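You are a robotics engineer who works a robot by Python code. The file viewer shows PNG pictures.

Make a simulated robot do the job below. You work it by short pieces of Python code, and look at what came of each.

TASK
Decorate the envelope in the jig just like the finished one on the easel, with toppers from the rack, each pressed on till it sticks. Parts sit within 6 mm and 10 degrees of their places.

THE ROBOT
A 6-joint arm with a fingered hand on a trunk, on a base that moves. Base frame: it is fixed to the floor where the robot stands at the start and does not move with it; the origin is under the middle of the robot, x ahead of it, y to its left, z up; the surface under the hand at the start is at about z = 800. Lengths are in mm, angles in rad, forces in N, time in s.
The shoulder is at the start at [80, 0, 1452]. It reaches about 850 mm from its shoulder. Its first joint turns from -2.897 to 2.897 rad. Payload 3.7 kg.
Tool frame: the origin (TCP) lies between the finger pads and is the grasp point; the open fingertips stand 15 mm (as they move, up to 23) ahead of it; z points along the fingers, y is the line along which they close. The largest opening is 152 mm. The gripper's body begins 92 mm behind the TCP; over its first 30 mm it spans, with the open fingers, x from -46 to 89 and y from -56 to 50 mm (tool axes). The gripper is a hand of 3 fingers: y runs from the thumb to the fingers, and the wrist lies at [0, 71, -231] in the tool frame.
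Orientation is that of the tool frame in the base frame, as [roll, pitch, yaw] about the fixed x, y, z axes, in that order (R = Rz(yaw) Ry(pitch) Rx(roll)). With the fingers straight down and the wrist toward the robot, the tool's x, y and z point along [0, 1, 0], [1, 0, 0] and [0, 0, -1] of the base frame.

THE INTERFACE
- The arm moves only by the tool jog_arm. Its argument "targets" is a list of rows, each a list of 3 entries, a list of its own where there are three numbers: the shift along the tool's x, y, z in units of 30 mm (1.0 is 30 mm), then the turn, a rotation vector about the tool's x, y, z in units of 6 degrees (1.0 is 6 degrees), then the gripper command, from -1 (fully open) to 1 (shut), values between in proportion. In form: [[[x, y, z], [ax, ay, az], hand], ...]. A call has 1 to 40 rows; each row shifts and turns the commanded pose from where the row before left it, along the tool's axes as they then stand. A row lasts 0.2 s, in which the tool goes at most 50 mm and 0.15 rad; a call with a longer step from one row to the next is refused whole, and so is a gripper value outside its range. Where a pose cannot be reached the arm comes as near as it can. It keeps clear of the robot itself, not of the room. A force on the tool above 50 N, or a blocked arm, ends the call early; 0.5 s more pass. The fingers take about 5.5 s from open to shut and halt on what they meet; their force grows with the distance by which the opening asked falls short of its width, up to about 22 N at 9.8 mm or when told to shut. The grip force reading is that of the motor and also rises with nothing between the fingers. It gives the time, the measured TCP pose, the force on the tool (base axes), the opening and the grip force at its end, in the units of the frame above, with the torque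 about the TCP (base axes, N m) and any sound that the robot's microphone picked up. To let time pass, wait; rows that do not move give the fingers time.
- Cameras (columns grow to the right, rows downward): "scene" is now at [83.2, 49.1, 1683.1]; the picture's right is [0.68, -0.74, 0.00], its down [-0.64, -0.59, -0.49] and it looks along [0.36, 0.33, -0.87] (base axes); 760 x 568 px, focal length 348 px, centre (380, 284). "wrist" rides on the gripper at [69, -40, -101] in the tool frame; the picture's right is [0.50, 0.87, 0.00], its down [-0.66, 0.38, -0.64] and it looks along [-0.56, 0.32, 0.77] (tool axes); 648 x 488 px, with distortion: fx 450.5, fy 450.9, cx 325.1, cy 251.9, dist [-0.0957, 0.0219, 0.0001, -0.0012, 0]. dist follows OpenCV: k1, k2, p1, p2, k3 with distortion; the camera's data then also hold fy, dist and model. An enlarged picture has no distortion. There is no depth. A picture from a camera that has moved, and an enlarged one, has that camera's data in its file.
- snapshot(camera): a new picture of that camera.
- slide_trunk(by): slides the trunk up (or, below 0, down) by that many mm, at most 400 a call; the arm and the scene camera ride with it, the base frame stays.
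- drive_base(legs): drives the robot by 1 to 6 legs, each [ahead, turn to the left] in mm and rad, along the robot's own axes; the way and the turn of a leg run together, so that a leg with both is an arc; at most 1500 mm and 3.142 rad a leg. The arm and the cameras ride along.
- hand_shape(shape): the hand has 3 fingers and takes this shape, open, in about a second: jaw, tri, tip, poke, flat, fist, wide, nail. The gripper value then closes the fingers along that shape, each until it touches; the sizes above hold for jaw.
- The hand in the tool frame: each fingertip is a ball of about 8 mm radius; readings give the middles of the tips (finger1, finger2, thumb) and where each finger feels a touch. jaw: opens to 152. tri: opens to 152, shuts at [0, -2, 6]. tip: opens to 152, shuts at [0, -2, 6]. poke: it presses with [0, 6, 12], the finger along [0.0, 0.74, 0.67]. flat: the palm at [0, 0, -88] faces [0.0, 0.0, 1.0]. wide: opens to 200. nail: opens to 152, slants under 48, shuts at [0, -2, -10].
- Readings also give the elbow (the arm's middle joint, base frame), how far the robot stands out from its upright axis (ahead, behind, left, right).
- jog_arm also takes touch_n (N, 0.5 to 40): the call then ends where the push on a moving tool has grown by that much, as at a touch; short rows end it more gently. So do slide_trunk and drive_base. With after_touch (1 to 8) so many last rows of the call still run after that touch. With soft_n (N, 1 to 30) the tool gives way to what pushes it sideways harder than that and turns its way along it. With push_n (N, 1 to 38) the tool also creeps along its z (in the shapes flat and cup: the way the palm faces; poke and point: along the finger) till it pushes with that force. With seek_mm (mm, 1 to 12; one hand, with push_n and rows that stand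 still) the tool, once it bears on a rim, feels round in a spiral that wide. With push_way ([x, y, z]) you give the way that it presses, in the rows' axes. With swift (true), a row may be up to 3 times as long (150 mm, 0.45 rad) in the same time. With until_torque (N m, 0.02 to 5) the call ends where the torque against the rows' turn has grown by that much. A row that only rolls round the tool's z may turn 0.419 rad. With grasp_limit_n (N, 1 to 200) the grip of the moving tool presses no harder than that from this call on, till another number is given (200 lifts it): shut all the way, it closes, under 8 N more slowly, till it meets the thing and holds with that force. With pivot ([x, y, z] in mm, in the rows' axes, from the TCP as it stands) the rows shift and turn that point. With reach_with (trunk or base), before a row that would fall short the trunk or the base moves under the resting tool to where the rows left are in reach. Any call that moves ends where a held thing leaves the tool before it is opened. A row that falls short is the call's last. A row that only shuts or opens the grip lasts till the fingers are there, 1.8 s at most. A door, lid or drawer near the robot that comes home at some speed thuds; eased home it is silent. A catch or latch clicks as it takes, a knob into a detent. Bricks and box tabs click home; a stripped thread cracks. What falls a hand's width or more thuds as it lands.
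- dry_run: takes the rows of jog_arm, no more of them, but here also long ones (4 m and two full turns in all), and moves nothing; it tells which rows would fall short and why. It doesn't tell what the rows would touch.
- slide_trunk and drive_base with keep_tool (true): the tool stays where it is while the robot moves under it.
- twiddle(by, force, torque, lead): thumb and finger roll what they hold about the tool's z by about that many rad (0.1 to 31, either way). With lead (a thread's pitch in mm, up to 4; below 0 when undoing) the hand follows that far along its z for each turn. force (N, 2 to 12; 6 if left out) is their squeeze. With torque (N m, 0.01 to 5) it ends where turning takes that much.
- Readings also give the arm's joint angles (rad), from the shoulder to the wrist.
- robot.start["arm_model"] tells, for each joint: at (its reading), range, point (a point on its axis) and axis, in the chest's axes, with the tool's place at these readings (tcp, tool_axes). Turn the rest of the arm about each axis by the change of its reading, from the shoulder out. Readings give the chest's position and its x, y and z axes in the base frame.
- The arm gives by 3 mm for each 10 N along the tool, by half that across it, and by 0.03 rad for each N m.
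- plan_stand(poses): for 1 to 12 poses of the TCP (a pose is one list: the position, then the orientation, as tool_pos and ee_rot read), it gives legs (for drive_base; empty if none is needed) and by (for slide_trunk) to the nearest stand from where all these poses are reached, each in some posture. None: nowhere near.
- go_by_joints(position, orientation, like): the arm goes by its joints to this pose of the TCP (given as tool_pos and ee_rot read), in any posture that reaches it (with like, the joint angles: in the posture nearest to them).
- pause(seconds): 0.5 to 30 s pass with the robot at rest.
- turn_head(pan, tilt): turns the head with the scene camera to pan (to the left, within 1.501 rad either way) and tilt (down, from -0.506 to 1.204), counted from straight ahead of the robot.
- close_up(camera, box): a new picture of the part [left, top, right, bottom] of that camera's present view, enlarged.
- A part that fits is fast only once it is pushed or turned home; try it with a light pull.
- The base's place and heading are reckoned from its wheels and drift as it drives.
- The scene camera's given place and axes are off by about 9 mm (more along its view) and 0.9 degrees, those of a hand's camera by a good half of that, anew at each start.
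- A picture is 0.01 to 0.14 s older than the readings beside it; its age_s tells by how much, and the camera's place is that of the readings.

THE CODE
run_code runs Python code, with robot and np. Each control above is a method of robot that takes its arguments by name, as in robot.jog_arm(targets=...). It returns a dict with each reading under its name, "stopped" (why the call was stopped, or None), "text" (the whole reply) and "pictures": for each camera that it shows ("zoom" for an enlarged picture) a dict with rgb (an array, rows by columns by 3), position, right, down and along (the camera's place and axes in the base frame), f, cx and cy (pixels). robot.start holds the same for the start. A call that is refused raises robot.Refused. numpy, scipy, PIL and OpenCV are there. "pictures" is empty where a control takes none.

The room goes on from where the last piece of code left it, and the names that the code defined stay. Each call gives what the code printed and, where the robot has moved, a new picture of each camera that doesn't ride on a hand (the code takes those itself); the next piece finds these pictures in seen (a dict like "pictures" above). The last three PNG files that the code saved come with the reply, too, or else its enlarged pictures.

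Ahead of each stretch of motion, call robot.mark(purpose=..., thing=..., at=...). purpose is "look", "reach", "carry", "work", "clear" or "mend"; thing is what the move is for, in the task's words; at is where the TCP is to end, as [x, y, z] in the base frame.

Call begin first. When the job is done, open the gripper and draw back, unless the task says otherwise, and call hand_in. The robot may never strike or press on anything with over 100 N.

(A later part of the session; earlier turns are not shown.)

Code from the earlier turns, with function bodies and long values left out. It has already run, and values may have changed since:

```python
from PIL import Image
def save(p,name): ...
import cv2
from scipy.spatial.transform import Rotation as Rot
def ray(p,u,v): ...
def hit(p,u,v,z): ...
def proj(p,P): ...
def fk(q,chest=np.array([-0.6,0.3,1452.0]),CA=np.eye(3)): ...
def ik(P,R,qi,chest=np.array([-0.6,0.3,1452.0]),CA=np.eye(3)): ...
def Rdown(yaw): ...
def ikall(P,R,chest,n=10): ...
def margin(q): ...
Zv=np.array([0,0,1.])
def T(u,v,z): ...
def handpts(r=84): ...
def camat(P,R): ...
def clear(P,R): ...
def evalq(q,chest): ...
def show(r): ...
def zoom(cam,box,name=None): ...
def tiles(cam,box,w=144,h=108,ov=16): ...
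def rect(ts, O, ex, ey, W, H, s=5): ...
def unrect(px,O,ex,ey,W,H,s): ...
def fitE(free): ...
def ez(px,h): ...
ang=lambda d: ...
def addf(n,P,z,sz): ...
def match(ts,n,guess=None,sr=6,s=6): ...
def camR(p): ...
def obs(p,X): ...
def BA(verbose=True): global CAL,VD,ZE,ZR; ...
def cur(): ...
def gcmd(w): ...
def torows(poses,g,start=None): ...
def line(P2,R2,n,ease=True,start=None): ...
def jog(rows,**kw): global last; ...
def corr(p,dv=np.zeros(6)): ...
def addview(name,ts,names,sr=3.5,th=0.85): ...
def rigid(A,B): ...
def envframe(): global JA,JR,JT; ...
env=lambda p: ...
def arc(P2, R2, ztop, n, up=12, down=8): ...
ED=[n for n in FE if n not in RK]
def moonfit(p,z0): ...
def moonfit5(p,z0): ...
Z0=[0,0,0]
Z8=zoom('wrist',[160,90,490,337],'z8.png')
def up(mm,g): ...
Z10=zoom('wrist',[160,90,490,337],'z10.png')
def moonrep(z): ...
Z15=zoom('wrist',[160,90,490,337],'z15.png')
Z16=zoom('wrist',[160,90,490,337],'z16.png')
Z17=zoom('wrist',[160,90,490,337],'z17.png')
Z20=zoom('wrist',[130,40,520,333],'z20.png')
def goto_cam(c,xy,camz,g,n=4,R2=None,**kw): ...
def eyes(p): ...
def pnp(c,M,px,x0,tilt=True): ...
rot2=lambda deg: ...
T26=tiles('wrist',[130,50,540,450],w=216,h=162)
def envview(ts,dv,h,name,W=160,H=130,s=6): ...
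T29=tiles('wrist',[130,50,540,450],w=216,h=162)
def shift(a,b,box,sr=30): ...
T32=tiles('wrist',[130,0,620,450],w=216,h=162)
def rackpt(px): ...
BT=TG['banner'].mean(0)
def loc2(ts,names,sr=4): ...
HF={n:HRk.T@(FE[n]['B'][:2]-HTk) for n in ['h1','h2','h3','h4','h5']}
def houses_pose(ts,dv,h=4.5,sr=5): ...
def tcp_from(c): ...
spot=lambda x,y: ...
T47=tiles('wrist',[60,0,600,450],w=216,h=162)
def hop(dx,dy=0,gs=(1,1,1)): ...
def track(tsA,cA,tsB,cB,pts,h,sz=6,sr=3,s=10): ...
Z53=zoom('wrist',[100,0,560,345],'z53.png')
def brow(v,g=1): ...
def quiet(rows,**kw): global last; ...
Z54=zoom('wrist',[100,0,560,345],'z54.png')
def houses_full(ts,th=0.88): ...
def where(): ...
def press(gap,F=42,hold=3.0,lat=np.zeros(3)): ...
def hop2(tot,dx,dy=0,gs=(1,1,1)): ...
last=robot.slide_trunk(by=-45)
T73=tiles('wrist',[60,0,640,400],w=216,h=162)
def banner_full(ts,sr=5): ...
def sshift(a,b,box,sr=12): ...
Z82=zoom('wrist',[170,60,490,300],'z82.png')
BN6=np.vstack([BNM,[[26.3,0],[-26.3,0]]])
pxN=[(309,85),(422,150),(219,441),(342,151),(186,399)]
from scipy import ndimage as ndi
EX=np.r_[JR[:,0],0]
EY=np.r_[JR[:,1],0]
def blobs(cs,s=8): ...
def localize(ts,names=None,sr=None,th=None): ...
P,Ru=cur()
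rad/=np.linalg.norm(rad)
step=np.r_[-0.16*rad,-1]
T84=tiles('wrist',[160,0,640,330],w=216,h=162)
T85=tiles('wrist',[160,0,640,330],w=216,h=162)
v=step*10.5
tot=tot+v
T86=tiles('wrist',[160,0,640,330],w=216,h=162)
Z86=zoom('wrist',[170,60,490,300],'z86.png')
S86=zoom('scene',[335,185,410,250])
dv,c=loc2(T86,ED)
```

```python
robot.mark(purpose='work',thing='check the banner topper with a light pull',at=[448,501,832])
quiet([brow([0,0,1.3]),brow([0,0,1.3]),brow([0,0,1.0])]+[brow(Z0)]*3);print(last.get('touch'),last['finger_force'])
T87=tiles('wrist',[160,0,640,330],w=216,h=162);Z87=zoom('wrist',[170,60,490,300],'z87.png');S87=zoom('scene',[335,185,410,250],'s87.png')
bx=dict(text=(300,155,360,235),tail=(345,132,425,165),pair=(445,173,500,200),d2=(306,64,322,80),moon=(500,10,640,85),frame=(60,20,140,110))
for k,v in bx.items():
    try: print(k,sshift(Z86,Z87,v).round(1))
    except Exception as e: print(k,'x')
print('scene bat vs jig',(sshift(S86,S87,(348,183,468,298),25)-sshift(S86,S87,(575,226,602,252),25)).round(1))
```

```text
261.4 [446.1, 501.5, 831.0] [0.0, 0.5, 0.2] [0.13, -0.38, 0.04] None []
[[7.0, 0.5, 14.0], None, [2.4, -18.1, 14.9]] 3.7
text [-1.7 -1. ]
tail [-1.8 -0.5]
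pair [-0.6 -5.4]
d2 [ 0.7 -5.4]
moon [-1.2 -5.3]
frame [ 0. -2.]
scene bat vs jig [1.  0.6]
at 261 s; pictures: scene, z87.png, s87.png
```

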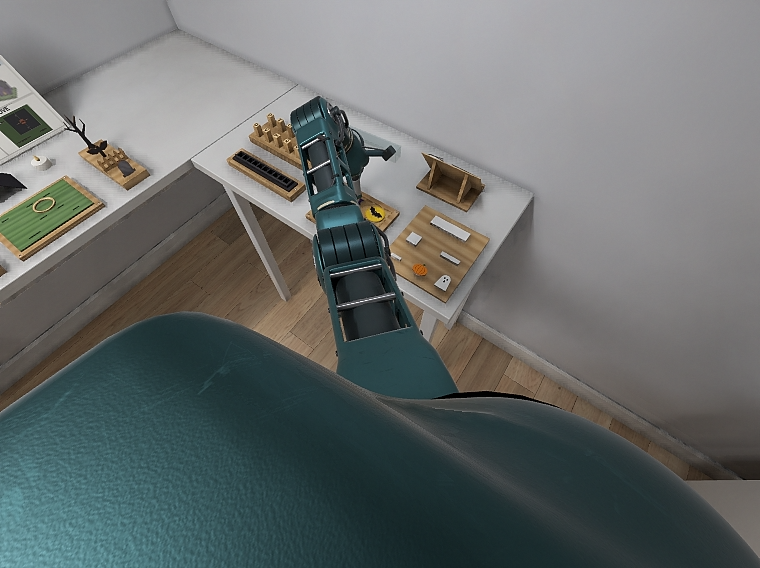

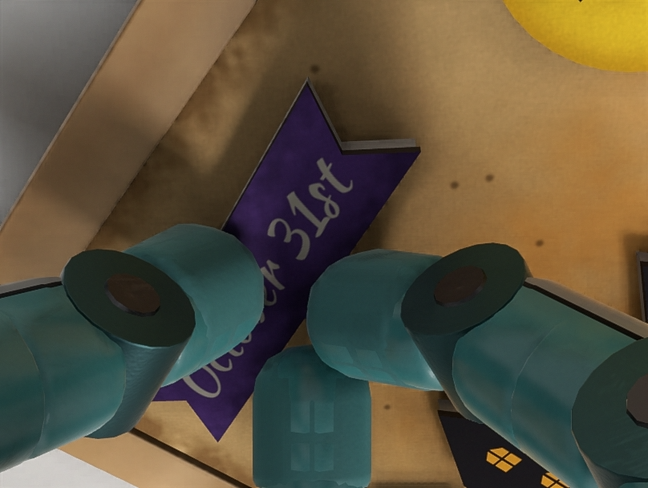

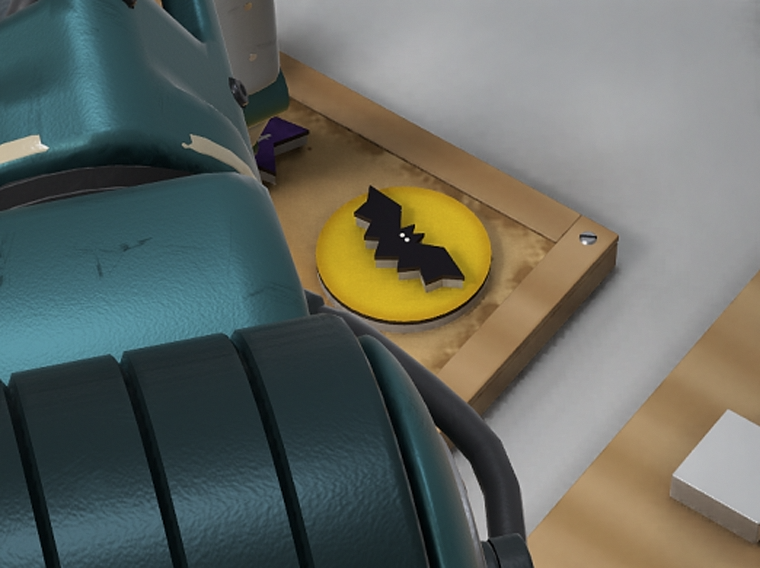

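```python
robot.mark(purpose='mend',thing='banner topper: lift clear and set it down again',at=[448,501,832])
zs=[4,14,32,55,75,85,85,75,55,32,15,6,2,1];z0=0;rows=[]
for z in zs: rows.append(brow([0,0,z-z0]));z0=z
quiet(rows);print(last.get('touch'),last['finger_force'])
T88=tiles('wrist',[160,0,640,330],w=216,h=162);Z88=zoom('wrist',[170,60,490,300],'z88.png')
dv,_=loc2(T88,ED);c=corr(Z88,dv);s_=sshift(Z82,Z88,(280,155,360,250))
X,A,e=pnp(c,BN6[1:],np.array(pxN)+s_,np.r_[env(BT),824],False);print(JR.T@(X[:2]-JT),BT,A[0]-JA,X[2]-ZE,s_)
```

```text
264.6 [445.8, 500.5, 833.2] [0.4, 1.4, 0.0] None None []
[[6.6, -0.6, 14.2], None, [2.1, -18.3, 14.7]] 2.7
features 11 [ 1.446e+00  6.760e-01  2.800e-02 -1.000e-03  3.000e-03  1.000e-03] cam [502.8 443.9 937.7]
[-30.7329702   31.06775261] [-30.09527529  31.46139586] 7.606716946626079 7.260287935992437 [-0.93619255  1.00673384]
at 265 s; pictures: scene, z88.png
```

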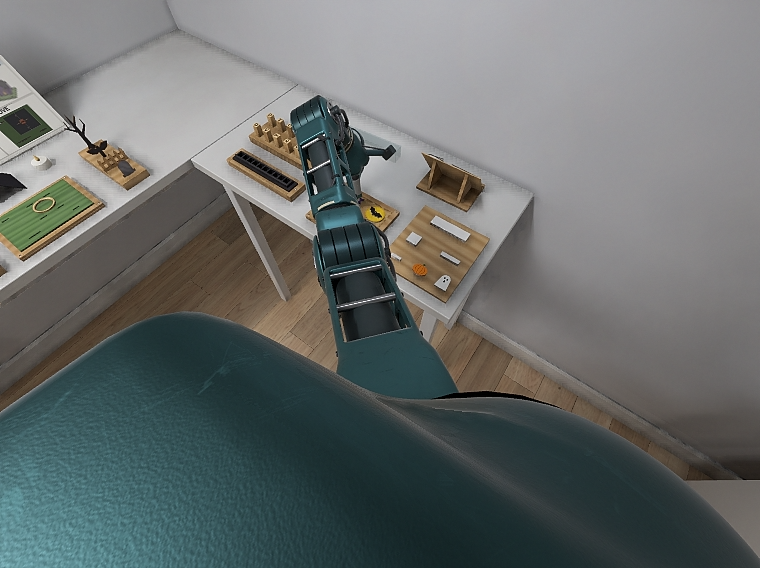

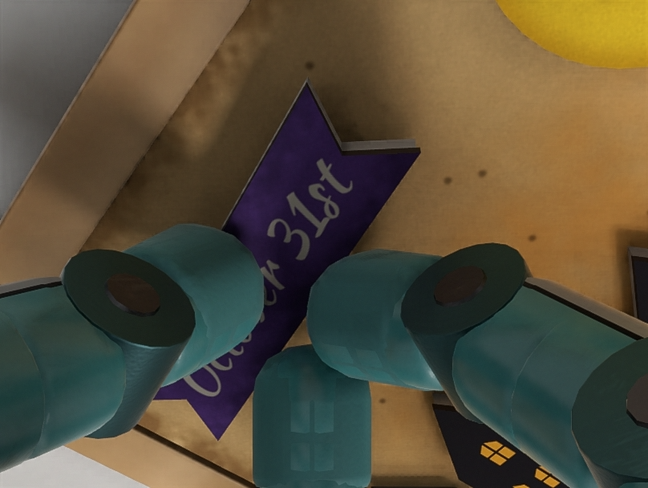

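```python
quiet([brow([0.4,-0.5,-2.2]),up(0,gcmd(26))])
T89=tiles('wrist',[160,0,640,330],w=216,h=162);bt=BT.copy();ba=8.0
X,A,c=banner_full(T89);bt=JR.T@(X[:2]-JT);ba=A[0]-JA;h0=c['position'][2]-ZE
assert np.linalg.norm(bt-BT)<3 and abs(ba-8)<4
want=env(bt+rot2(ba)@np.array([20,-1.5]));d=want-tcp_from(c);print(d,h0)
robot.mark(purpose='work',thing='press the banner topper on',at=[round(want[0]),round(want[1]),832])
g=gcmd(26)
quiet([brow([0,0,5],g),brow(np.r_[d*0.3,127.5-h0-5],g),brow(np.r_[d*0.45,0],gcmd(18)),brow(np.r_[d*0.25,0],gcmd(14)),up(0,1)],grasp_limit_n=15)
def bwhere():
    ts=tiles('wrist',[160,0,640,330],w=260,h=195);dv,c=loc2(ts,ED);h=c['position'][2]-ZE;rel=rot2(-ba)@(JR.T@(tcp_from(c)-JT)-bt);print('rel',rel.round(1),round(h,1));return rel,h
rel,h=bwhere()
Z90=zoom('wrist',[170,90,490,330],'z90.png')
```

```text
265.4 [446.3, 498.8, 830.5] [0.2, -0.2, 0.4] None None []
specks 10 pts 3 cam [502.8 443.9 935.5] banner [-30.04  30.61] h 4.72 angle 10.2 0.32
[ 12.45638452 -17.59635951] 120.21382504389646
267.8 [458.0, 483.5, 838.4] [-0.2, -1.4, 0.6] None None []
features 7 [ 0.688  0.564  0.561 -0.     0.003  0.002] cam [514.4 427.  943. ]
rel [19. -2.] 127.7
at 268 s; pictures: scene, z90.png
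```

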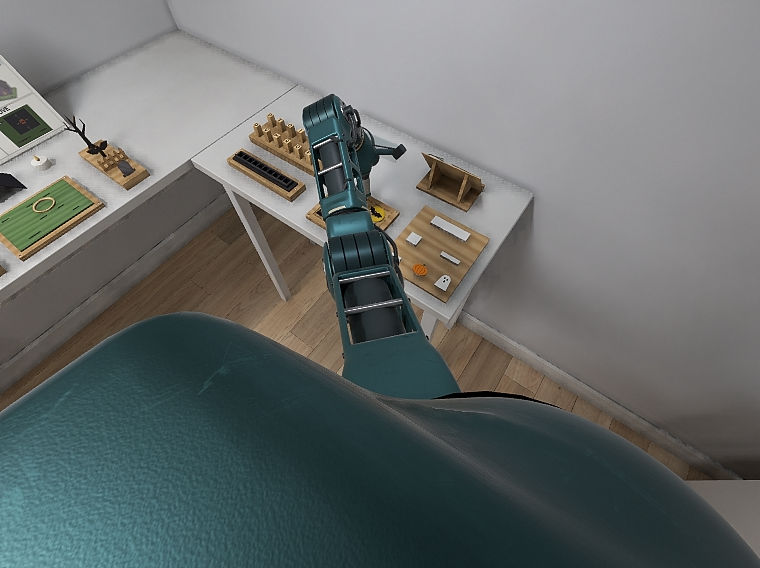

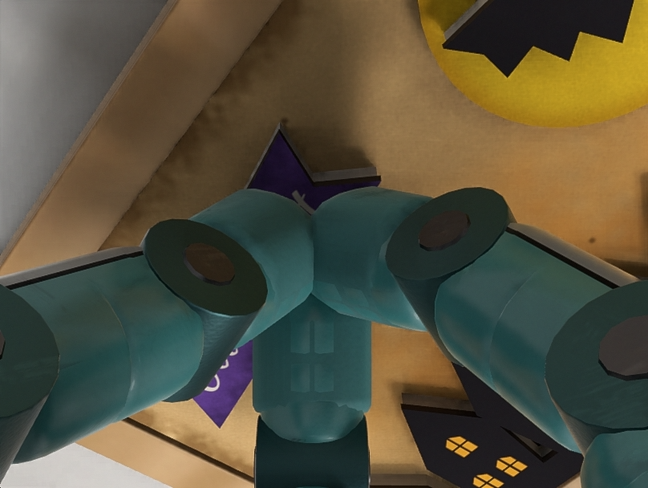

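```python
bx_=np.r_[JR@rot2(ba)@[1,0],0];by_=np.r_[JR@rot2(ba)@[0,1],0]
tot=press(h-122.0,F=33,hold=3.6,lat=bx_*1.5+by_*0.7)
rest=tot*0.33
quiet([brow(-(tot-rest)*k) for k in (.3,.4,.3)]+[brow(-bx_*2.5)]*4+[brow(Z0)]*2)
rel,h=bwhere()
Z91=zoom('wrist',[170,90,490,330],'z91.png')
```

```text
270.1 [458.6, 480.0, 831.4] [-2.5, -2.2, 26.1] [-2.6, -2.71, 25.8] None []
274.2 [458.6, 479.9, 831.3] [-3.1, -1.4, 32.2] [-2.8, -1.85, 32.45] None []
276.2 [458.2, 488.2, 832.1] [1.5, -2.3, 10.8] [1.22, -3.21, 10.92] None []
features 8 [ 0.946  0.399 -0.835 -0.001  0.002 -0.001] cam [514.2 431.1 937.1]
rel [15.1 -0.8] 121.8
at 276 s; pictures: scene, z91.png
```

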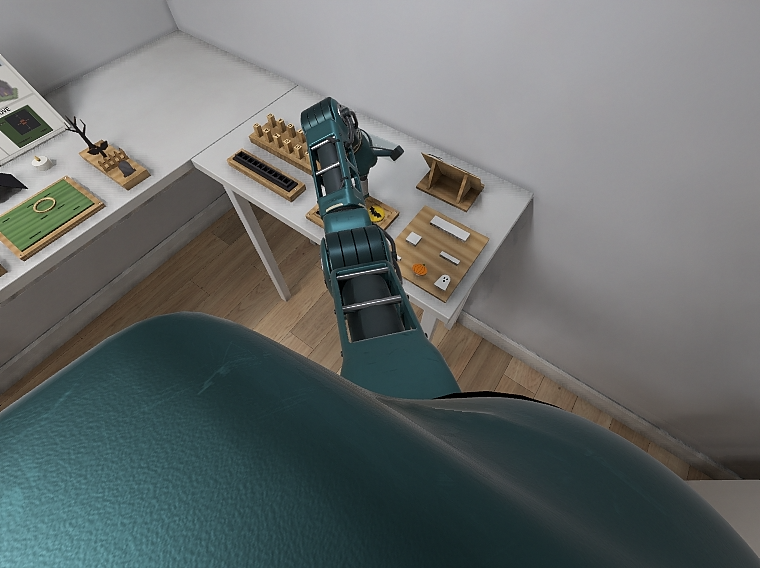

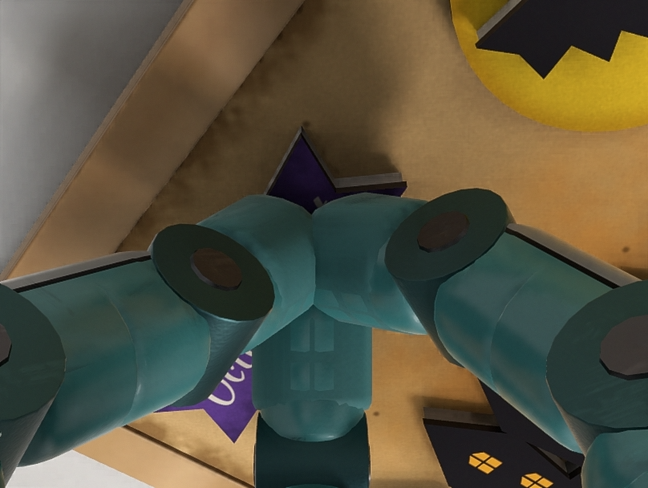

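```python
quiet([brow(-bx_*0.9-by_*0.6)]*4+[brow(-bx_*0.9)]*18,push_n=31)
rel,h=bwhere()
assert last['stopped'] is None and abs(rel[1]+1)<3.5
n=int(round((rel[0]+21)/0.9));v=(-bx_*(rel[0]+21)+by_*(-1-rel[1]))/n
quiet([brow(v)]*n+[brow(Z0)]*min(14,40-n),push_n=31)
rel,h=bwhere()
Z92=zoom('wrist',[170,60,490,300],'z92.png')
```

```text
281.0 [454.6, 506.1, 831.6] [1.6, -9.1, 31.2] None None []
features 10 [ 2.022e+00 -6.420e-01 -1.180e-01 -0.000e+00  3.000e-03  1.000e-03] cam [508.7 447.8 936.6]
rel [-2.6 -0.6] 121.4
288.0 [448.1, 522.4, 832.2] [2.7, -10.4, 30.1] [2.56, -9.32, 31.02] None []
features 7 [ 1.587e+00  2.440e-01 -1.126e+00  1.000e-03  4.000e-03  0.000e+00] cam [503.1 465.1 936.9]
rel [-20.8  -0.6] 121.6
at 288 s; pictures: scene, z92.png
```

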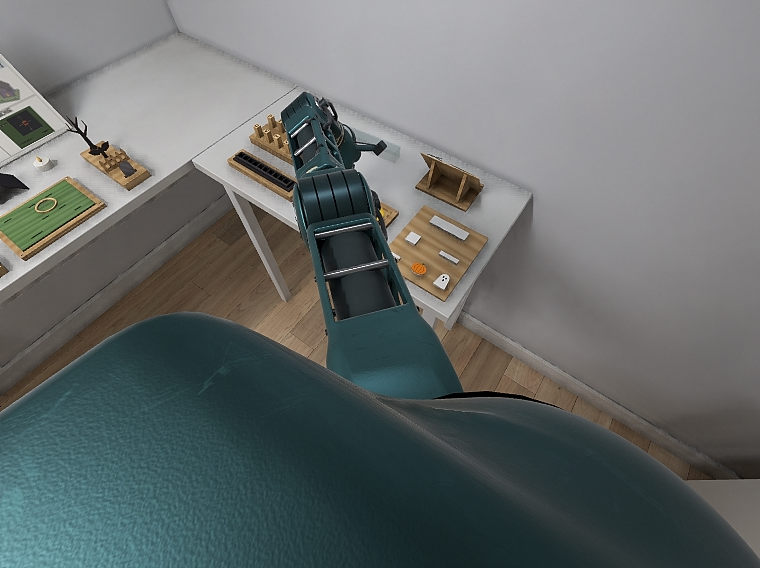

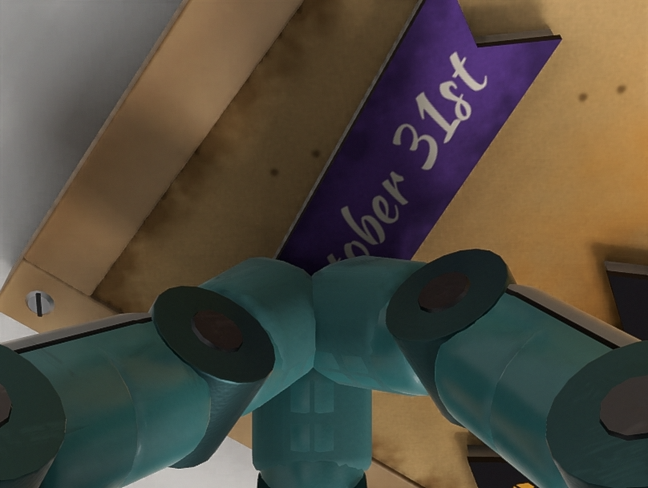

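```python
robot.mark(purpose='work',thing='check the banner topper with a light pull',at=[448,501,830])
un=-step*23
dl=bx_*20.5-by_*6
quiet([brow(bx_*2.5),brow(bx_*2.5)]+[brow(un*k) for k in (.2,.3,.3,.2)]+[brow([0,0,4]),brow(dl*0.3+[0,0,1],gcmd(14)),brow(dl*0.45,gcmd(24)),brow(dl*0.25-[0,0,1],gcmd(28))])
T93=tiles('wrist',[160,0,640,330],w=216,h=162);Z93=zoom('wrist',[170,60,490,300],'z93.png')
X,A,c=banner_full(T93);bt=JR.T@(X[:2]-JT);ba=A[0]-JA;rel=rot2(-ba)@(JR.T@(tcp_from(c)-X[:2]));h=c['position'][2]-ZE;print(rel,h,np.degrees(last['ee_rot'][2])-JA,last['fingertips'])
```

```text
290.5 [447.5, 500.2, 839.7] [-0.2, -0.1, 0.5] None None []
specks 12 pts 2 cam [504.  444.  943.6] banner [-30.04  30.62] h 4.82 angle 10.18 0.0
[-0.39409516 -6.46457156] 128.35924482029964 7.1783577465695885 [[19.0, 11.4, 6.6], [-18.2, 11.0, 6.0], [0.5, -21.8, 6.3]]
at 290 s; pictures: scene, z93.png
```

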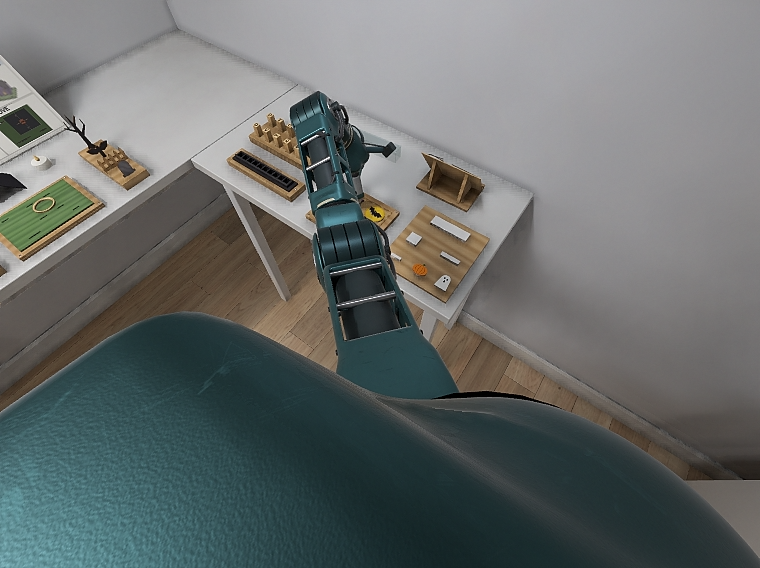

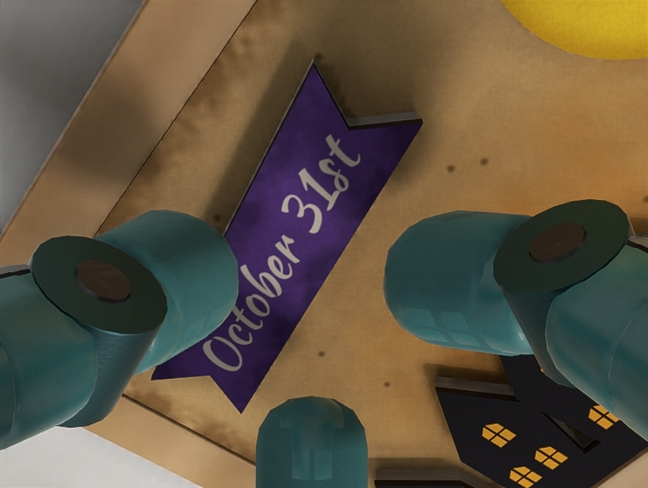

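```python
P,R=cur();R2=Rot.from_euler('z',2.6,degrees=True).as_matrix()@R
d=np.r_[JR@rot2(ba)@(np.array([0,-7.3])-rel),118.2-h]
quiet(torows(line(P+d,R2,3),gcmd(28)));Ru=cur()[1]
rel,h=bwhere();e=np.r_[JR@rot2(ba)@(np.array([0,-7.5])-rel),118.0-h];print(e)
quiet(([brow(e,gcmd(24))] if np.abs(e).max()>0.9 else [])+[brow(Z0,1),brow(Z0,1),brow(Z0,1)],grasp_limit_n=2.5);print(last.get('touch'),last['finger_force'],last['fingertips'])
Z94=zoom('wrist',[170,60,490,300],'z94.png');S94=zoom('scene',[335,185,410,250])
f=np.array(last['mean force']);s=(2.8+0.65*max(0,f[2]))/3;lat=np.r_[f[:2]/1.6,0]
quiet([brow(lat+[0,0,s]),brow([0,0,s]),brow([0,0,s])]+[brow(Z0)]*3);print(last.get('touch'),last['finger_force'])
Z95=zoom('wrist',[170,60,490,300],'z95.png');S95=zoom('scene',[335,185,410,250],'s95.png')
for k,v in bx.items():
    try: print(k,sshift(Z94,Z95,v,20).round(1))
    except Exception as e: print(k,'x')
print('scene bat vs jig',(sshift(S94,S95,(348,183,468,298),25)-sshift(S94,S95,(575,226,602,252),25)).round(1))
```

```text
291.5 [447.8, 501.2, 828.1] [1.2, 0.0, 0.2] None None []
features 6 [ 1.51e+00 -4.07e-01  3.83e-01  0.00e+00  1.00e-03  0.00e+00] cam [506.1 447.2 932.2]
rel [-0.9 -6.9] 116.9
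[-0.29744287 -1.0386589   1.05960197]
297.1 [446.1, 500.7, 828.1] [1.6, 0.6, 1.4] [0.92, 0.5, 1.08] None []
[None, None, [0.0, -17.2, 11.6]] 2.2 [[17.0, 10.0, 5.2], [-17.3, 9.7, 5.7], [-0.6, -20.1, 5.2]]
299.2 [446.3, 500.7, 832.8] [-0.4, 0.4, 0.0] [-0.07, 0.03, 0.31] None []
[[10.9, 1.1, 16.7], [-11.4, 0.8, 16.0], [1.5, -16.8, 16.3]] 0.1
text [ -2.2 -10.2]
tail [-4.5 -9.5]
pair x
d2 [ -2.  -12.7]
moon [-11.8  -6.8]
frame [ 12.1 -16.9]
scene bat vs jig [ 0.5 -0.1]
at 299 s; pictures: scene, z94.png, z95.png, s95.png
```

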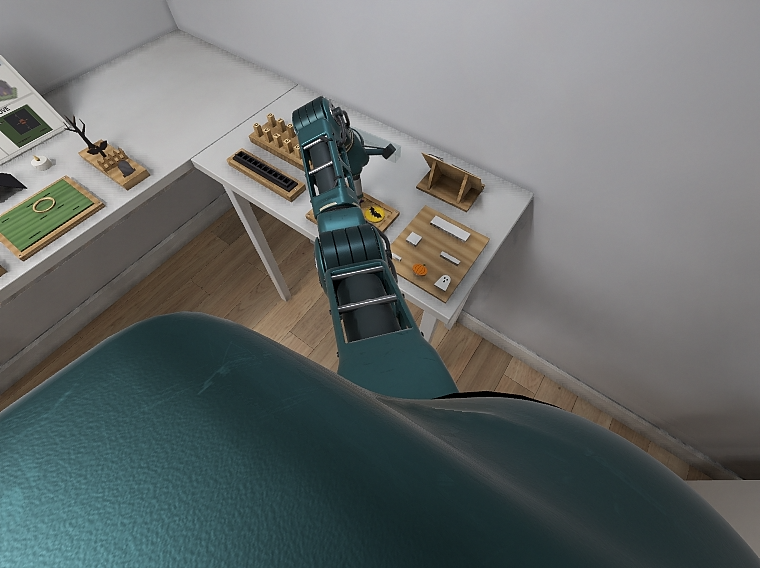

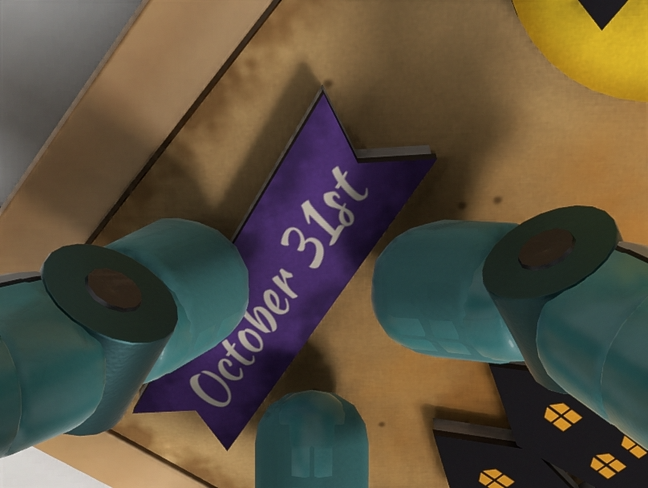

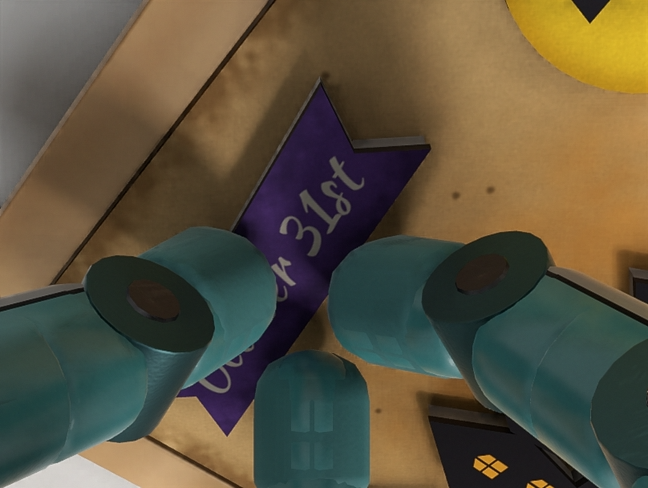

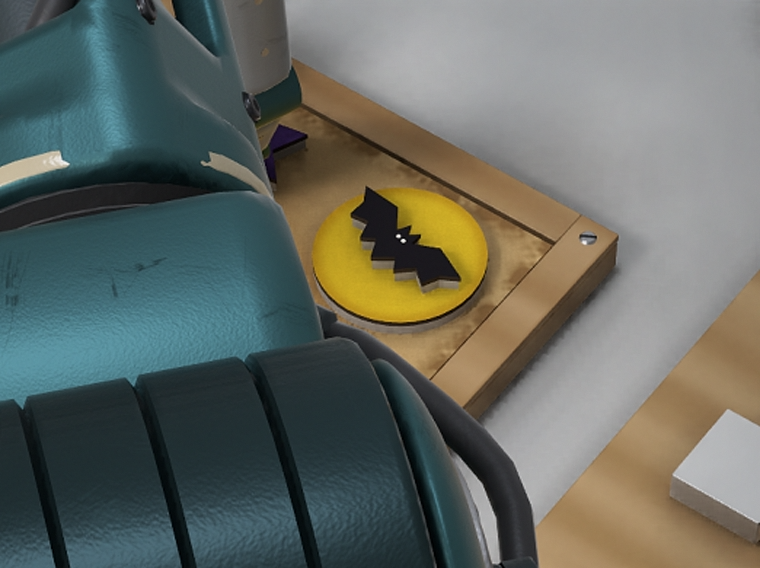

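```python
quiet([brow([0,0,-1.8])]+[brow(Z0)]*4);print(last.get('touch'),last['finger_force'])
Z96=zoom('wrist',[170,60,490,300],'z96.png');S96=zoom('scene',[335,185,410,250]);rel,h=bwhere()
f=np.array(last['mean force']);s=(3.0+0.65*max(0,f[2]))/3;lat=np.r_[f[:2]/1.6,0]
if last['finger_force']>1.5:
    quiet([brow(lat+[0,0,s]),brow([0,0,s]),brow([0,0,s])]+[brow(Z0)]*3);print(last.get('touch'),last['finger_force'])
Z97=zoom('wrist',[170,60,490,300],'z97.png');S97=zoom('scene',[335,185,410,250],'s97.png')
bx=dict(text=(310,160,370,235),tail=(352,130,435,165),pair=(445,180,502,206),moon=(520,10,640,100))
for k,v in bx.items():
    try: print(k,sshift(Z96,Z97,v,20).round(1))
    except Exception as e: print(k,'x')
print('scene bat vs jig',(sshift(S96,S97,(348,183,468,298),25)-sshift(S96,S97,(575,226,602,252),25)).round(1))
```

```text
300.4 [446.8, 500.6, 830.7] [0.1, 0.1, 3.3] [-0.18, -0.44, 2.43] None []
[[7.8, 0.0, 14.1], [-8.6, 0.3, 14.4], [-1.4, -17.2, 16.1]] 2.1
features 9 [-0.385 -0.328 -0.283  0.001  0.002  0.001] cam [505.9 446.6 936.1]
rel [-0.5 -7.2] 120.8
301.7 [447.4, 500.9, 833.6] [-0.4, 0.0, 0.0] [0.06, 0.11, -0.07] None []
[[5.3, 0.6, 10.5], [-7.5, 0.3, 12.7], [-2.0, -17.7, 16.3]] 2.5
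text [-1.2 -0.5]
tail [-1.5 -0.1]
pair [-2.  -5.3]
moon [-4.4 -3.4]
scene bat vs jig [2.7 0.3]
at 302 s; pictures: scene, z96.png, z97.png, s97.png
```

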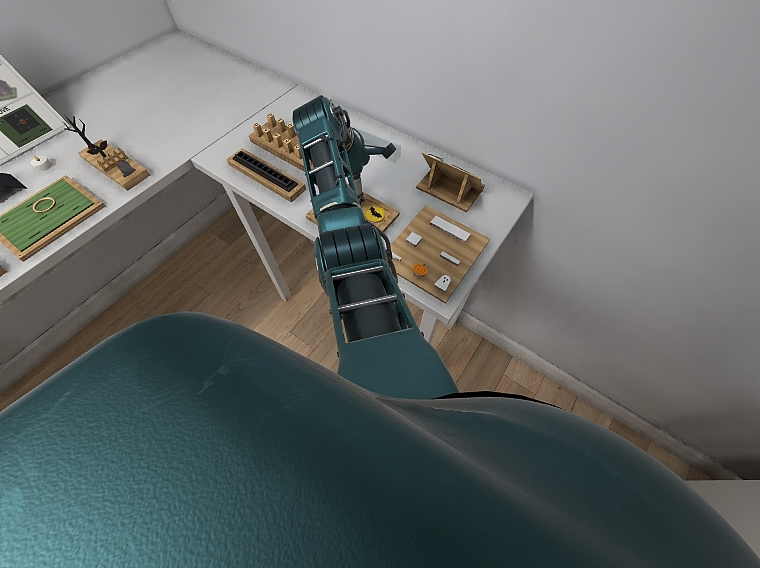

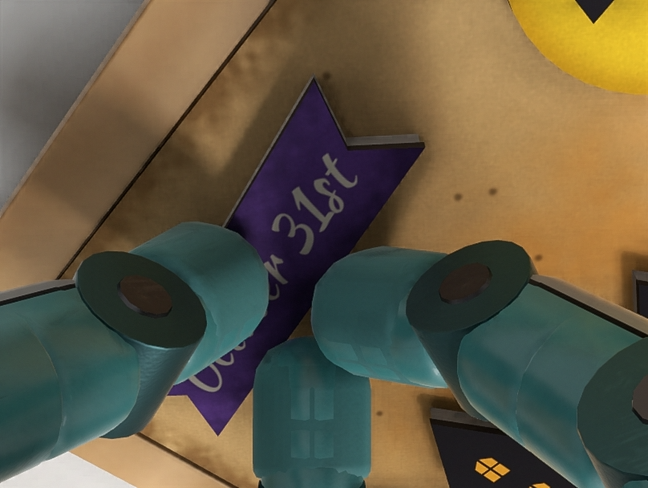

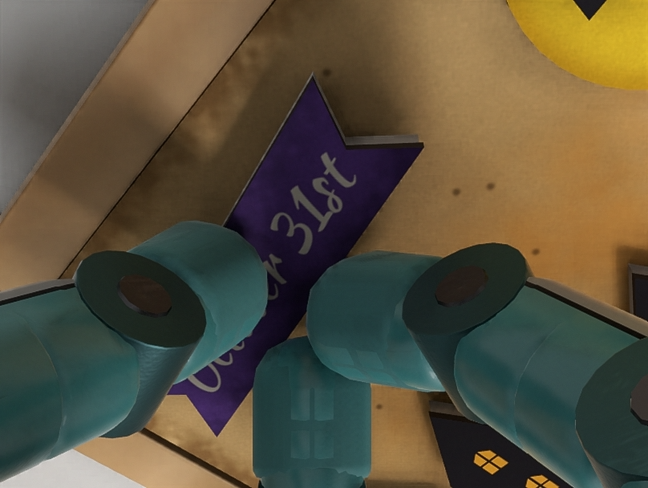

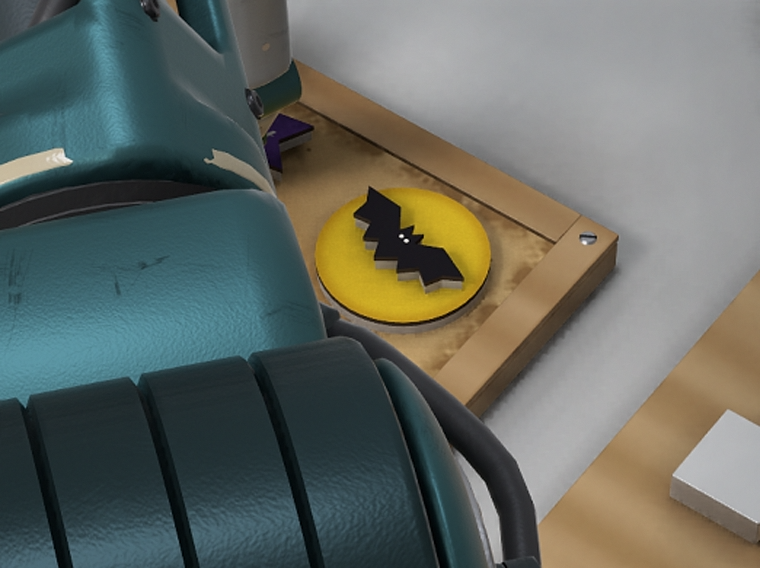

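```python
robot.mark(purpose='mend',thing='banner topper: lift clear and set it down again',at=[447,500,831])
quiet([brow([0,0,-3]),brow([0,0,-3]),brow(Z0),brow(Z0)],grasp_limit_n=3);print(last.get('touch'),last['finger_force'])
quiet([brow([0,0,z]) for z in (3,6,10,12,8)]);print(last.get('touch'),last['finger_force'])
T98=tiles('wrist',[100,0,640,400],w=216,h=162);Z98=zoom('wrist',[170,60,490,300],'z98.png')
```

```text
302.6 [446.3, 500.7, 831.7] [-0.9, -0.9, 5.8] [-0.05, -0.98, 5.23] None []
[[5.8, 0.5, 12.9], [-6.2, 1.0, 12.4], [0.3, -18.4, 16.1]] 3.1
304.1 [447.8, 499.2, 868.9] [0.3, -0.3, 0.6] None None []
[[6.5, 1.0, 12.0], [-4.9, 0.5, 12.6], [-0.4, -18.5, 17.2]] 2.9
at 304 s; pictures: scene, z98.png
```

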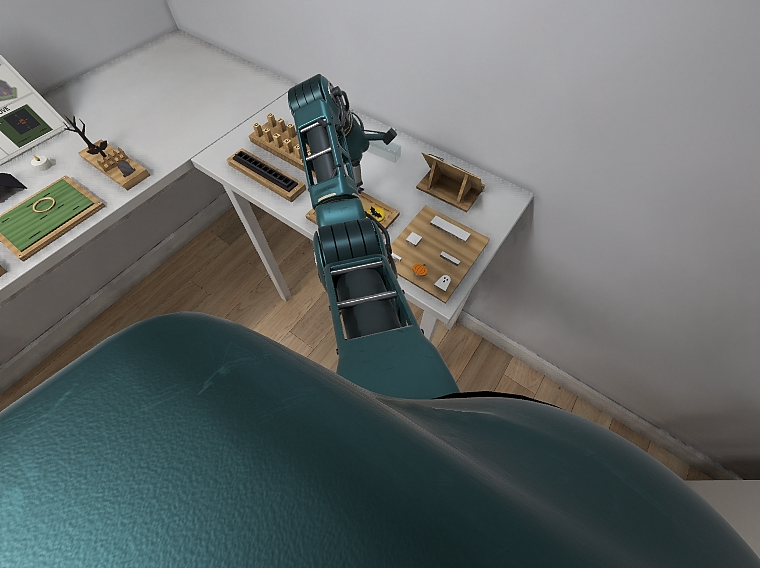

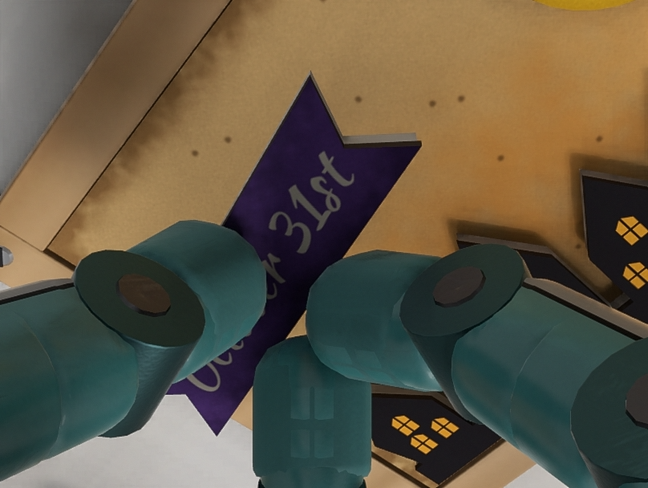

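```python
pxN=[(311,77),(422,145),(217,438),(343,146),(186,394)]
dv,_=loc2(T98,ED);c=corr(Z98,dv)
X,A,e=pnp(c,BN6[1:],pxN,np.r_[env(BT),856],False);inh=X[:2]-tcp_from(c);print(JR.T@(X[:2]-JT),A[0]-JA,c['position'][2]-X[2],e,inh)
P,R=cur();da=JA+7.5-A[0]
d=np.r_[env(BT)-rot2(da)@inh-tcp_from(c),ZE+4.6+4-X[2]];print(da,d)
poses=[(P+d*[a,a,b],Rot.from_euler('z',da*a,degrees=True).as_matrix()@R) for a,b in [(0.3,0.12),(0.7,0.38),(1,0.68),(1,0.9),(1,1)]]
quiet(torows(poses,1.0));Ru=cur()[1]
def held_banner():
    ts=tiles('wrist',[160,0,640,330],w=260,h=195);z=zoom('wrist',[170,60,490,300]);dv,_=loc2(ts,ED);c=corr(z,dv);s_=sshift(Z98,z,(295,145,360,235),20)
    X,A,e=pnp(c,BN6[1:],np.array(pxN)+s_,np.r_[env(BT),824],False);print('banner',(JR.T@(X[:2]-JT)).round(2),round(A[0]-JA,1),'h',round(X[2]-ZE,2),s_.round(1));return X,z
X,z=held_banner();gap=X[2]-ZE-4.6;e=np.r_[env(BT)-X[:2],0]
robot.mark(purpose='work',thing='press the banner topper on',at=[447,500,830])
tot=step*6.3
quiet([brow(e+[0,0,-gap*0.5]),brow([0,0,-gap*0.5])]+[brow(tot*k) for k in (.2,.3,.3,.2)]+[brow(Z0)]*16)
X,Z99=held_banner();save(Z99,'z99.png');S99=zoom('scene',[335,185,410,250])
robot.mark(purpose='work',thing='check the banner topper with a light pull',at=[447,500,833])
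quiet([brow(-tot*k) for k in (.3,.4,.3)]+[brow([0,0,1.2]),brow([0,0,1.0])]+[brow(Z0)]*3);print(last.get('touch'))
X,Z100=held_banner();save(Z100,'z100.png');S100=zoom('scene',[335,185,410,250],'s100.png')
print('scene bat vs jig',(sshift(S99,S100,(348,183,468,298),25)-sshift(S99,S100,(575,226,602,252),25)).round(1))
```

```text
features 14 [ 0.433 -0.178 -0.134  0.002  0.002  0.001] cam [506.2 446.6 971.7]
[-30.18988059  32.41094946] 9.885979067211352 115.86833425210637 2.6273029108985497 [8.54154973 2.33997007]
-2.385979067211352 [ -1.0162725    0.12818697 -31.91503074]
305.5 [445.1, 499.6, 834.4] [-0.2, -0.3, -0.4] None None []
features 11 [ 0.43   0.596 -0.059  0.001  0.004  0.001] cam [502.7 444.4 939.4]
banner [-29.88  30.64] 7.8 h 8.26 [-0.  0.]
309.9 [447.1, 500.0, 831.4] [-1.5, -1.5, 8.8] [-0.37, -1.09, 8.2] None []
features 10 [ 0.123 -0.019  0.451 -0.     0.003 -0.001] cam [502.9 443.8 935.8]
banner [-29.86  31.88] 7.8 h 4.84 [0.2 1.2]
311.6 [446.4, 501.1, 833.8] [-0.5, 0.2, -0.9] [0.37, -0.03, 0.15] None []
[[5.4, 1.1, 11.9], [-4.9, 1.3, 11.2], [0.0, -18.5, 15.7]]
features 10 [0.887 0.147 0.928 0.    0.002 0.   ] cam [504.  444.6 937.9]
banner [-30.06  31.97] 7.7 h 7.0 [-0.4  0.2]
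scene bat vs jig [-0.5  0. ]
at 312 s; pictures: scene, z99.png, z100.png, s100.png
```

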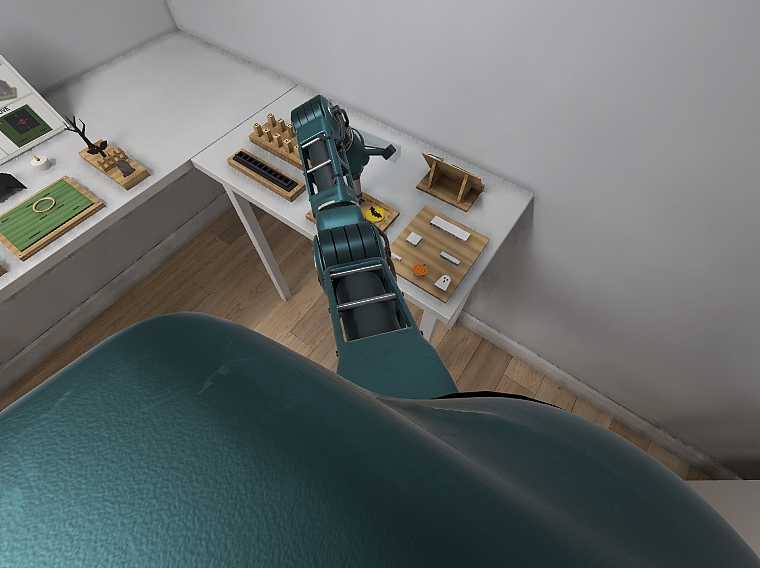

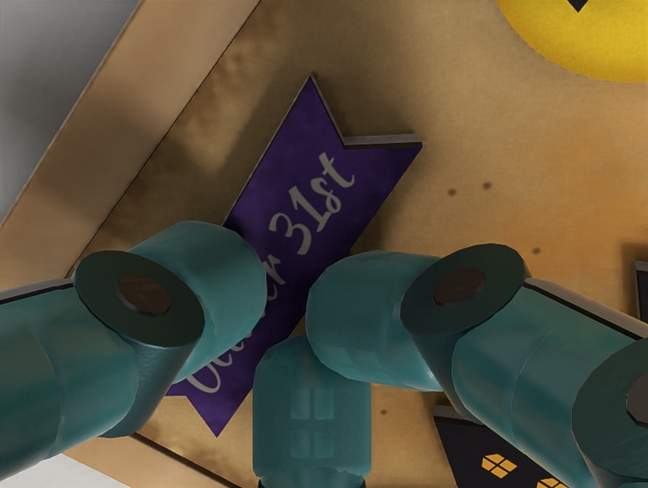

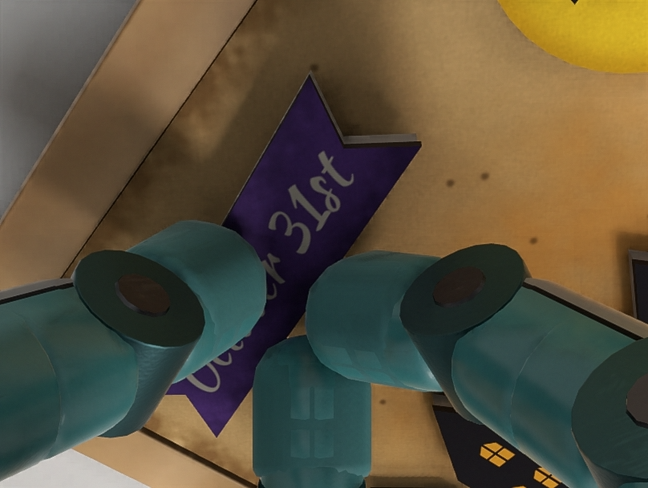

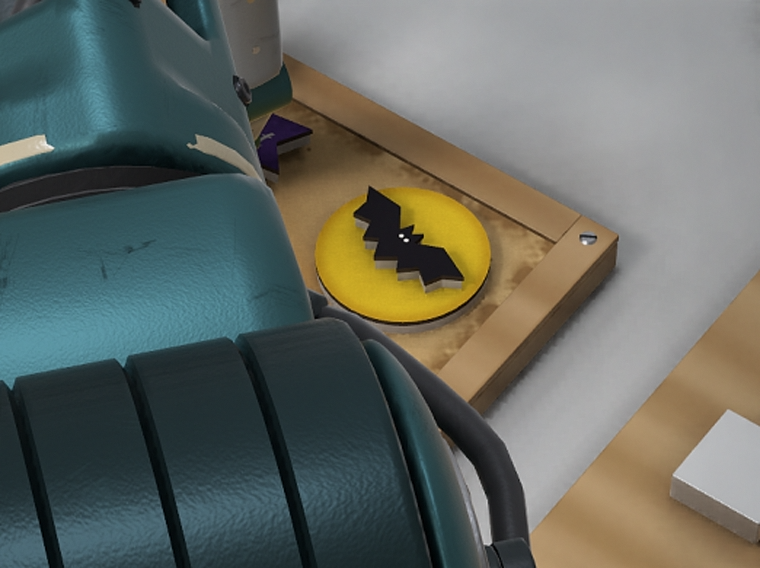

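```python
def track2(A,B,pts,h,sz,sr=1.2,s=12,ch=None):
    A=A if isinstance(A,list) else [A];B=B if isinstance(B,list) else [B]
    da,ka=localize(A);db,kb=localize(B);ca=[corr(t,da) for t in A];cb=[corr(t,db) for t in B];out=[]
    for p in pts:
        O=np.r_[env(p),ZE+h]
        def f(a):
            g=np.log((a.astype(np.float32).mean(2) if ch is None else a[...,ch].astype(np.float32))+10);return cv2.GaussianBlur(g,(0,0),1.5)
        a=f(rect(ca,O,EX,EY,sz,sz,s));b=f(rect(cb,O,EX,EY,sz+2*1.25,sz+2*1.25,s))
        c=cv2.matchTemplate(b,a,cv2.TM_CCOEFF_NORMED);j,i=np.unravel_index(c.argmax(),c.shape)
        if not(0<i<c.shape[1]-1 and 0<j<c.shape[0]-1): out.append(None);continue
        di=0.5*(c[j,i-1]-c[j,i+1])/(c[j,i-1]-2*c[j,i]+c[j,i+1]);dj=0.5*(c[j-1,i]-c[j+1,i])/(c[j-1,i]-2*c[j,i]+c[j+1,i])
        sh=np.array([(i+di-15)/s,-(j+dj-15)/s]);v=JR.T@(O[:2]-cb[0]['position'][:2])/(cb[0]['position'][2]-O[2])
        out.append((sh.round(2).tolist(),'dz',round(float(sh@v/(v@v)),2),round(float(c.max()),2)))
    print(ka,kb,out)
h3=np.array([-14.8,-51.7])
print('houses 0 -> 43 N');track2(Z53,Z54,[h3+rot2(-.9)@HF[n] for n in ('h4','h5')]+[h3+[-42,13]],4.6,9)
b2=np.array([-30.6,31.5])
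print('banner 2 -> 31 N');track2(T86,T85,[b2+rot2(7.7)@[x,0] for x in (12,20)],4.6,7,ch=1)
print('banner 2 -> 10 N');track2(T86,T84,[b2+rot2(7.7)@[x,0] for x in (12,20)],4.6,7,ch=1)
e0=np.array([44.2,26.9])
print('bat before -> after');track2(T26,T29,[e0+rot2(-15.6)@np.array(p) for p in ([0,0],[0,-8],[15,-3],[-14,-3])],10.2,6)
print('bat before -> later');track2(T26,T32,[e0+rot2(-15.6)@np.array(p) for p in ([0,0],[0,-8],[15,-3],[-14,-3])],10.2,6)
m0=np.array([44.15,25.8]);rim=[m0+23*np.array([np.cos(a),np.sin(a)]) for a in np.radians([30,0,215])]
print('moon before -> after');track2(Z15,Z17,rim,4.6,5)
print('moon before -> during');track2(Z15,Z16,rim[:2],4.6,5)
for nm,z in dict(Z8=Z8,Z10=Z10,Z17=Z17).items():
    dv,k=localize(z);m=moonfit5(corr(z,dv),819);print(nm,k,round(m[2]-ZE,2),(JR.T@(m[:2]-JT)).round(2))
```

```text
houses 0 -> 43 N
7 7 [([0.0, -0.02], 'dz', 0.02, 0.96), ([0.01, 0.03], 'dz', -0.06, 1.0), ([-0.05, -0.02], 'dz', 0.05, 0.98)]
banner 2 -> 31 N
10 10 [([0.0, 0.03], 'dz', -0.03, 0.97), ([0.02, 0.03], 'dz', -0.06, 0.98)]
banner 2 -> 10 N
10 10 [([0.02, 0.01], 'dz', -0.04, 1.0), ([0.02, 0.01], 'dz', -0.05, 0.99)]
bat before -> after
7 8 [([-0.25, 0.16], 'dz', 0.31, 1.0), ([-0.25, 0.23], 'dz', 0.25, 1.0), ([-0.27, 0.33], 'dz', 0.22, 0.95), ([-0.19, 0.17], 'dz', 0.21, 0.99)]
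bat before -> later
7 8 [([-0.04, -0.1], 'dz', 0.09, 0.99), ([-0.05, -0.04], 'dz', 0.09, 1.0), ([-0.01, -0.0], 'dz', 0.02, 0.96), ([-0.06, -0.13], 'dz', 0.1, 0.95)]
moon before -> after
9 14 [([0.23, -0.44], 'dz', 0.02, 0.88), ([0.15, -0.17], 'dz', -0.01, 0.85), None]
moon before -> during
9 5 [([0.16, -0.43], 'dz', 0.14, 0.9), ([-0.09, 0.84], 'dz', -0.91, 0.76)]
Z8 13 4.32 [42.16 25.47]
Z10 15 4.28 [42.11 25.45]
Z17 14 3.87 [44.08 25.44]
at 312 s; pictures: none, as the robot has not moved
```

```python
def loc(ts):
    ts=ts if isinstance(ts,list) else [ts];dv,k=localize(ts);return [corr(t,dv) for t in ts]
def sideview(cs,p0,p1,name=None,s=40,zl=-2,zh=12):
    p0=np.r_[env(p0),ZE];p1=np.r_[env(p1),ZE];L=np.linalg.norm(p1-p0);ex=(p1-p0)/L
    im=rect(cs,(p0+p1)/2+[0,0,(zl+zh)/2],ex,Zv,L,zh-zl,s);return (255*(im/255.)**0.6).astype(np.uint8)
ims=[]
for z,c0_ in ((Z8,[42.3,25.6]),(Z10,[42.25,25.56]),(Z17,[44.15,25.8]),(Z20,[44.15,25.8]),(T29,[44.15,25.8]),(T32,[44.15,25.8])):
    cs=loc(z);cam=JR.T@(cs[0]['position'][:2]-JT);u=(cam-c0_)/np.linalg.norm(cam-c0_);p=np.array(c0_)+23*u;tanv=np.linalg.norm(cam-p)/(cs[0]['position'][2]-ZE-4.5)
    im=rect(cs,np.r_[env(p),ZE],np.r_[JR@[u[1],-u[0]],0],np.r_[JR@u,0]*tanv,8,14,25);ims.append((255*(im/255.)**0.55).astype(np.uint8))
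    pr=im[:,80:120].astype(float).mean((1,2));g=np.gradient(ndi.gaussian_filter1d(np.log(pr+5),3))
    bl=im[:,80:120].astype(float).mean(1);sat=ndi.gaussian_filter1d((bl[:,0]-bl[:,2])/(bl[:,0]+10),3);gs=np.gradient(sat)
    print(round(tanv,2),'paper->foam',round((np.argmin(gs)-175)/25,2),'foam->card',round((np.argmin(g)-175)/25,2),'card->top',round((np.argmin(g)+np.argmax(g[np.argmin(g):])-175)/25,2))
Image.fromarray(np.hstack(ims)).save('side.png')
for nm,ts in dict(T26=T26,T29=T29,T32=T32,T47=T47,T73=T73).items():
    cs=loc(ts);print(nm,(JR.T@(cs[0]['position'][:2]-JT)).round(1),round(cs[0]['position'][2]-ZE,1))
for h in (8.5,9.2,10): print(h,end=' ');track2(T29,T73,[e0+rot2(-15.6)@np.array(p) for p in ([-14,-3],[-7,-7])],h,5)
for h in (4.0,4.6): print(h,end=' ');track2(T29,T73,[m0+23*np.array([np.cos(a),np.sin(a)]) for a in np.radians([200,240])],h,8)
```

```text
0.5 paper->foam 0.48 foam->card 3.4 card->top 4.64
0.49 paper->foam 4.76 foam->card 3.2 card->top 4.6
0.47 paper->foam -0.04 foam->card 2.88 card->top 4.16
0.48 paper->foam -0.04 foam->card 3.16 card->top 4.32
0.44 paper->foam 0.56 foam->card 3.44 card->top 4.96
0.47 paper->foam 0.24 foam->card 3.16 card->top 4.6
T26 [119.9  43.2] 121.7
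T29 [121.1  45.3] 132.4
T32 [121.   45.9] 123.3
T47 [90.5  7.4] 125.7
T73 [33.  72.6] 127.2
8.5 8 11 [None, None]
9.2 8 11 [([0.78, -0.42], 'dz', 0.95, 0.98), ([0.72, -0.26], 'dz', 0.68, 1.0)]
10 8 11 [([0.19, -0.23], 'dz', 0.56, 0.99), ([0.14, -0.06], 'dz', 0.15, 1.0)]
4.0 8 11 [([-0.9, 0.26], 'dz', -0.19, 0.68), None]
4.6 8 11 [([-1.17, 0.4], 'dz', -0.39, 0.72), None]
at 312 s; pictures: side.png
```

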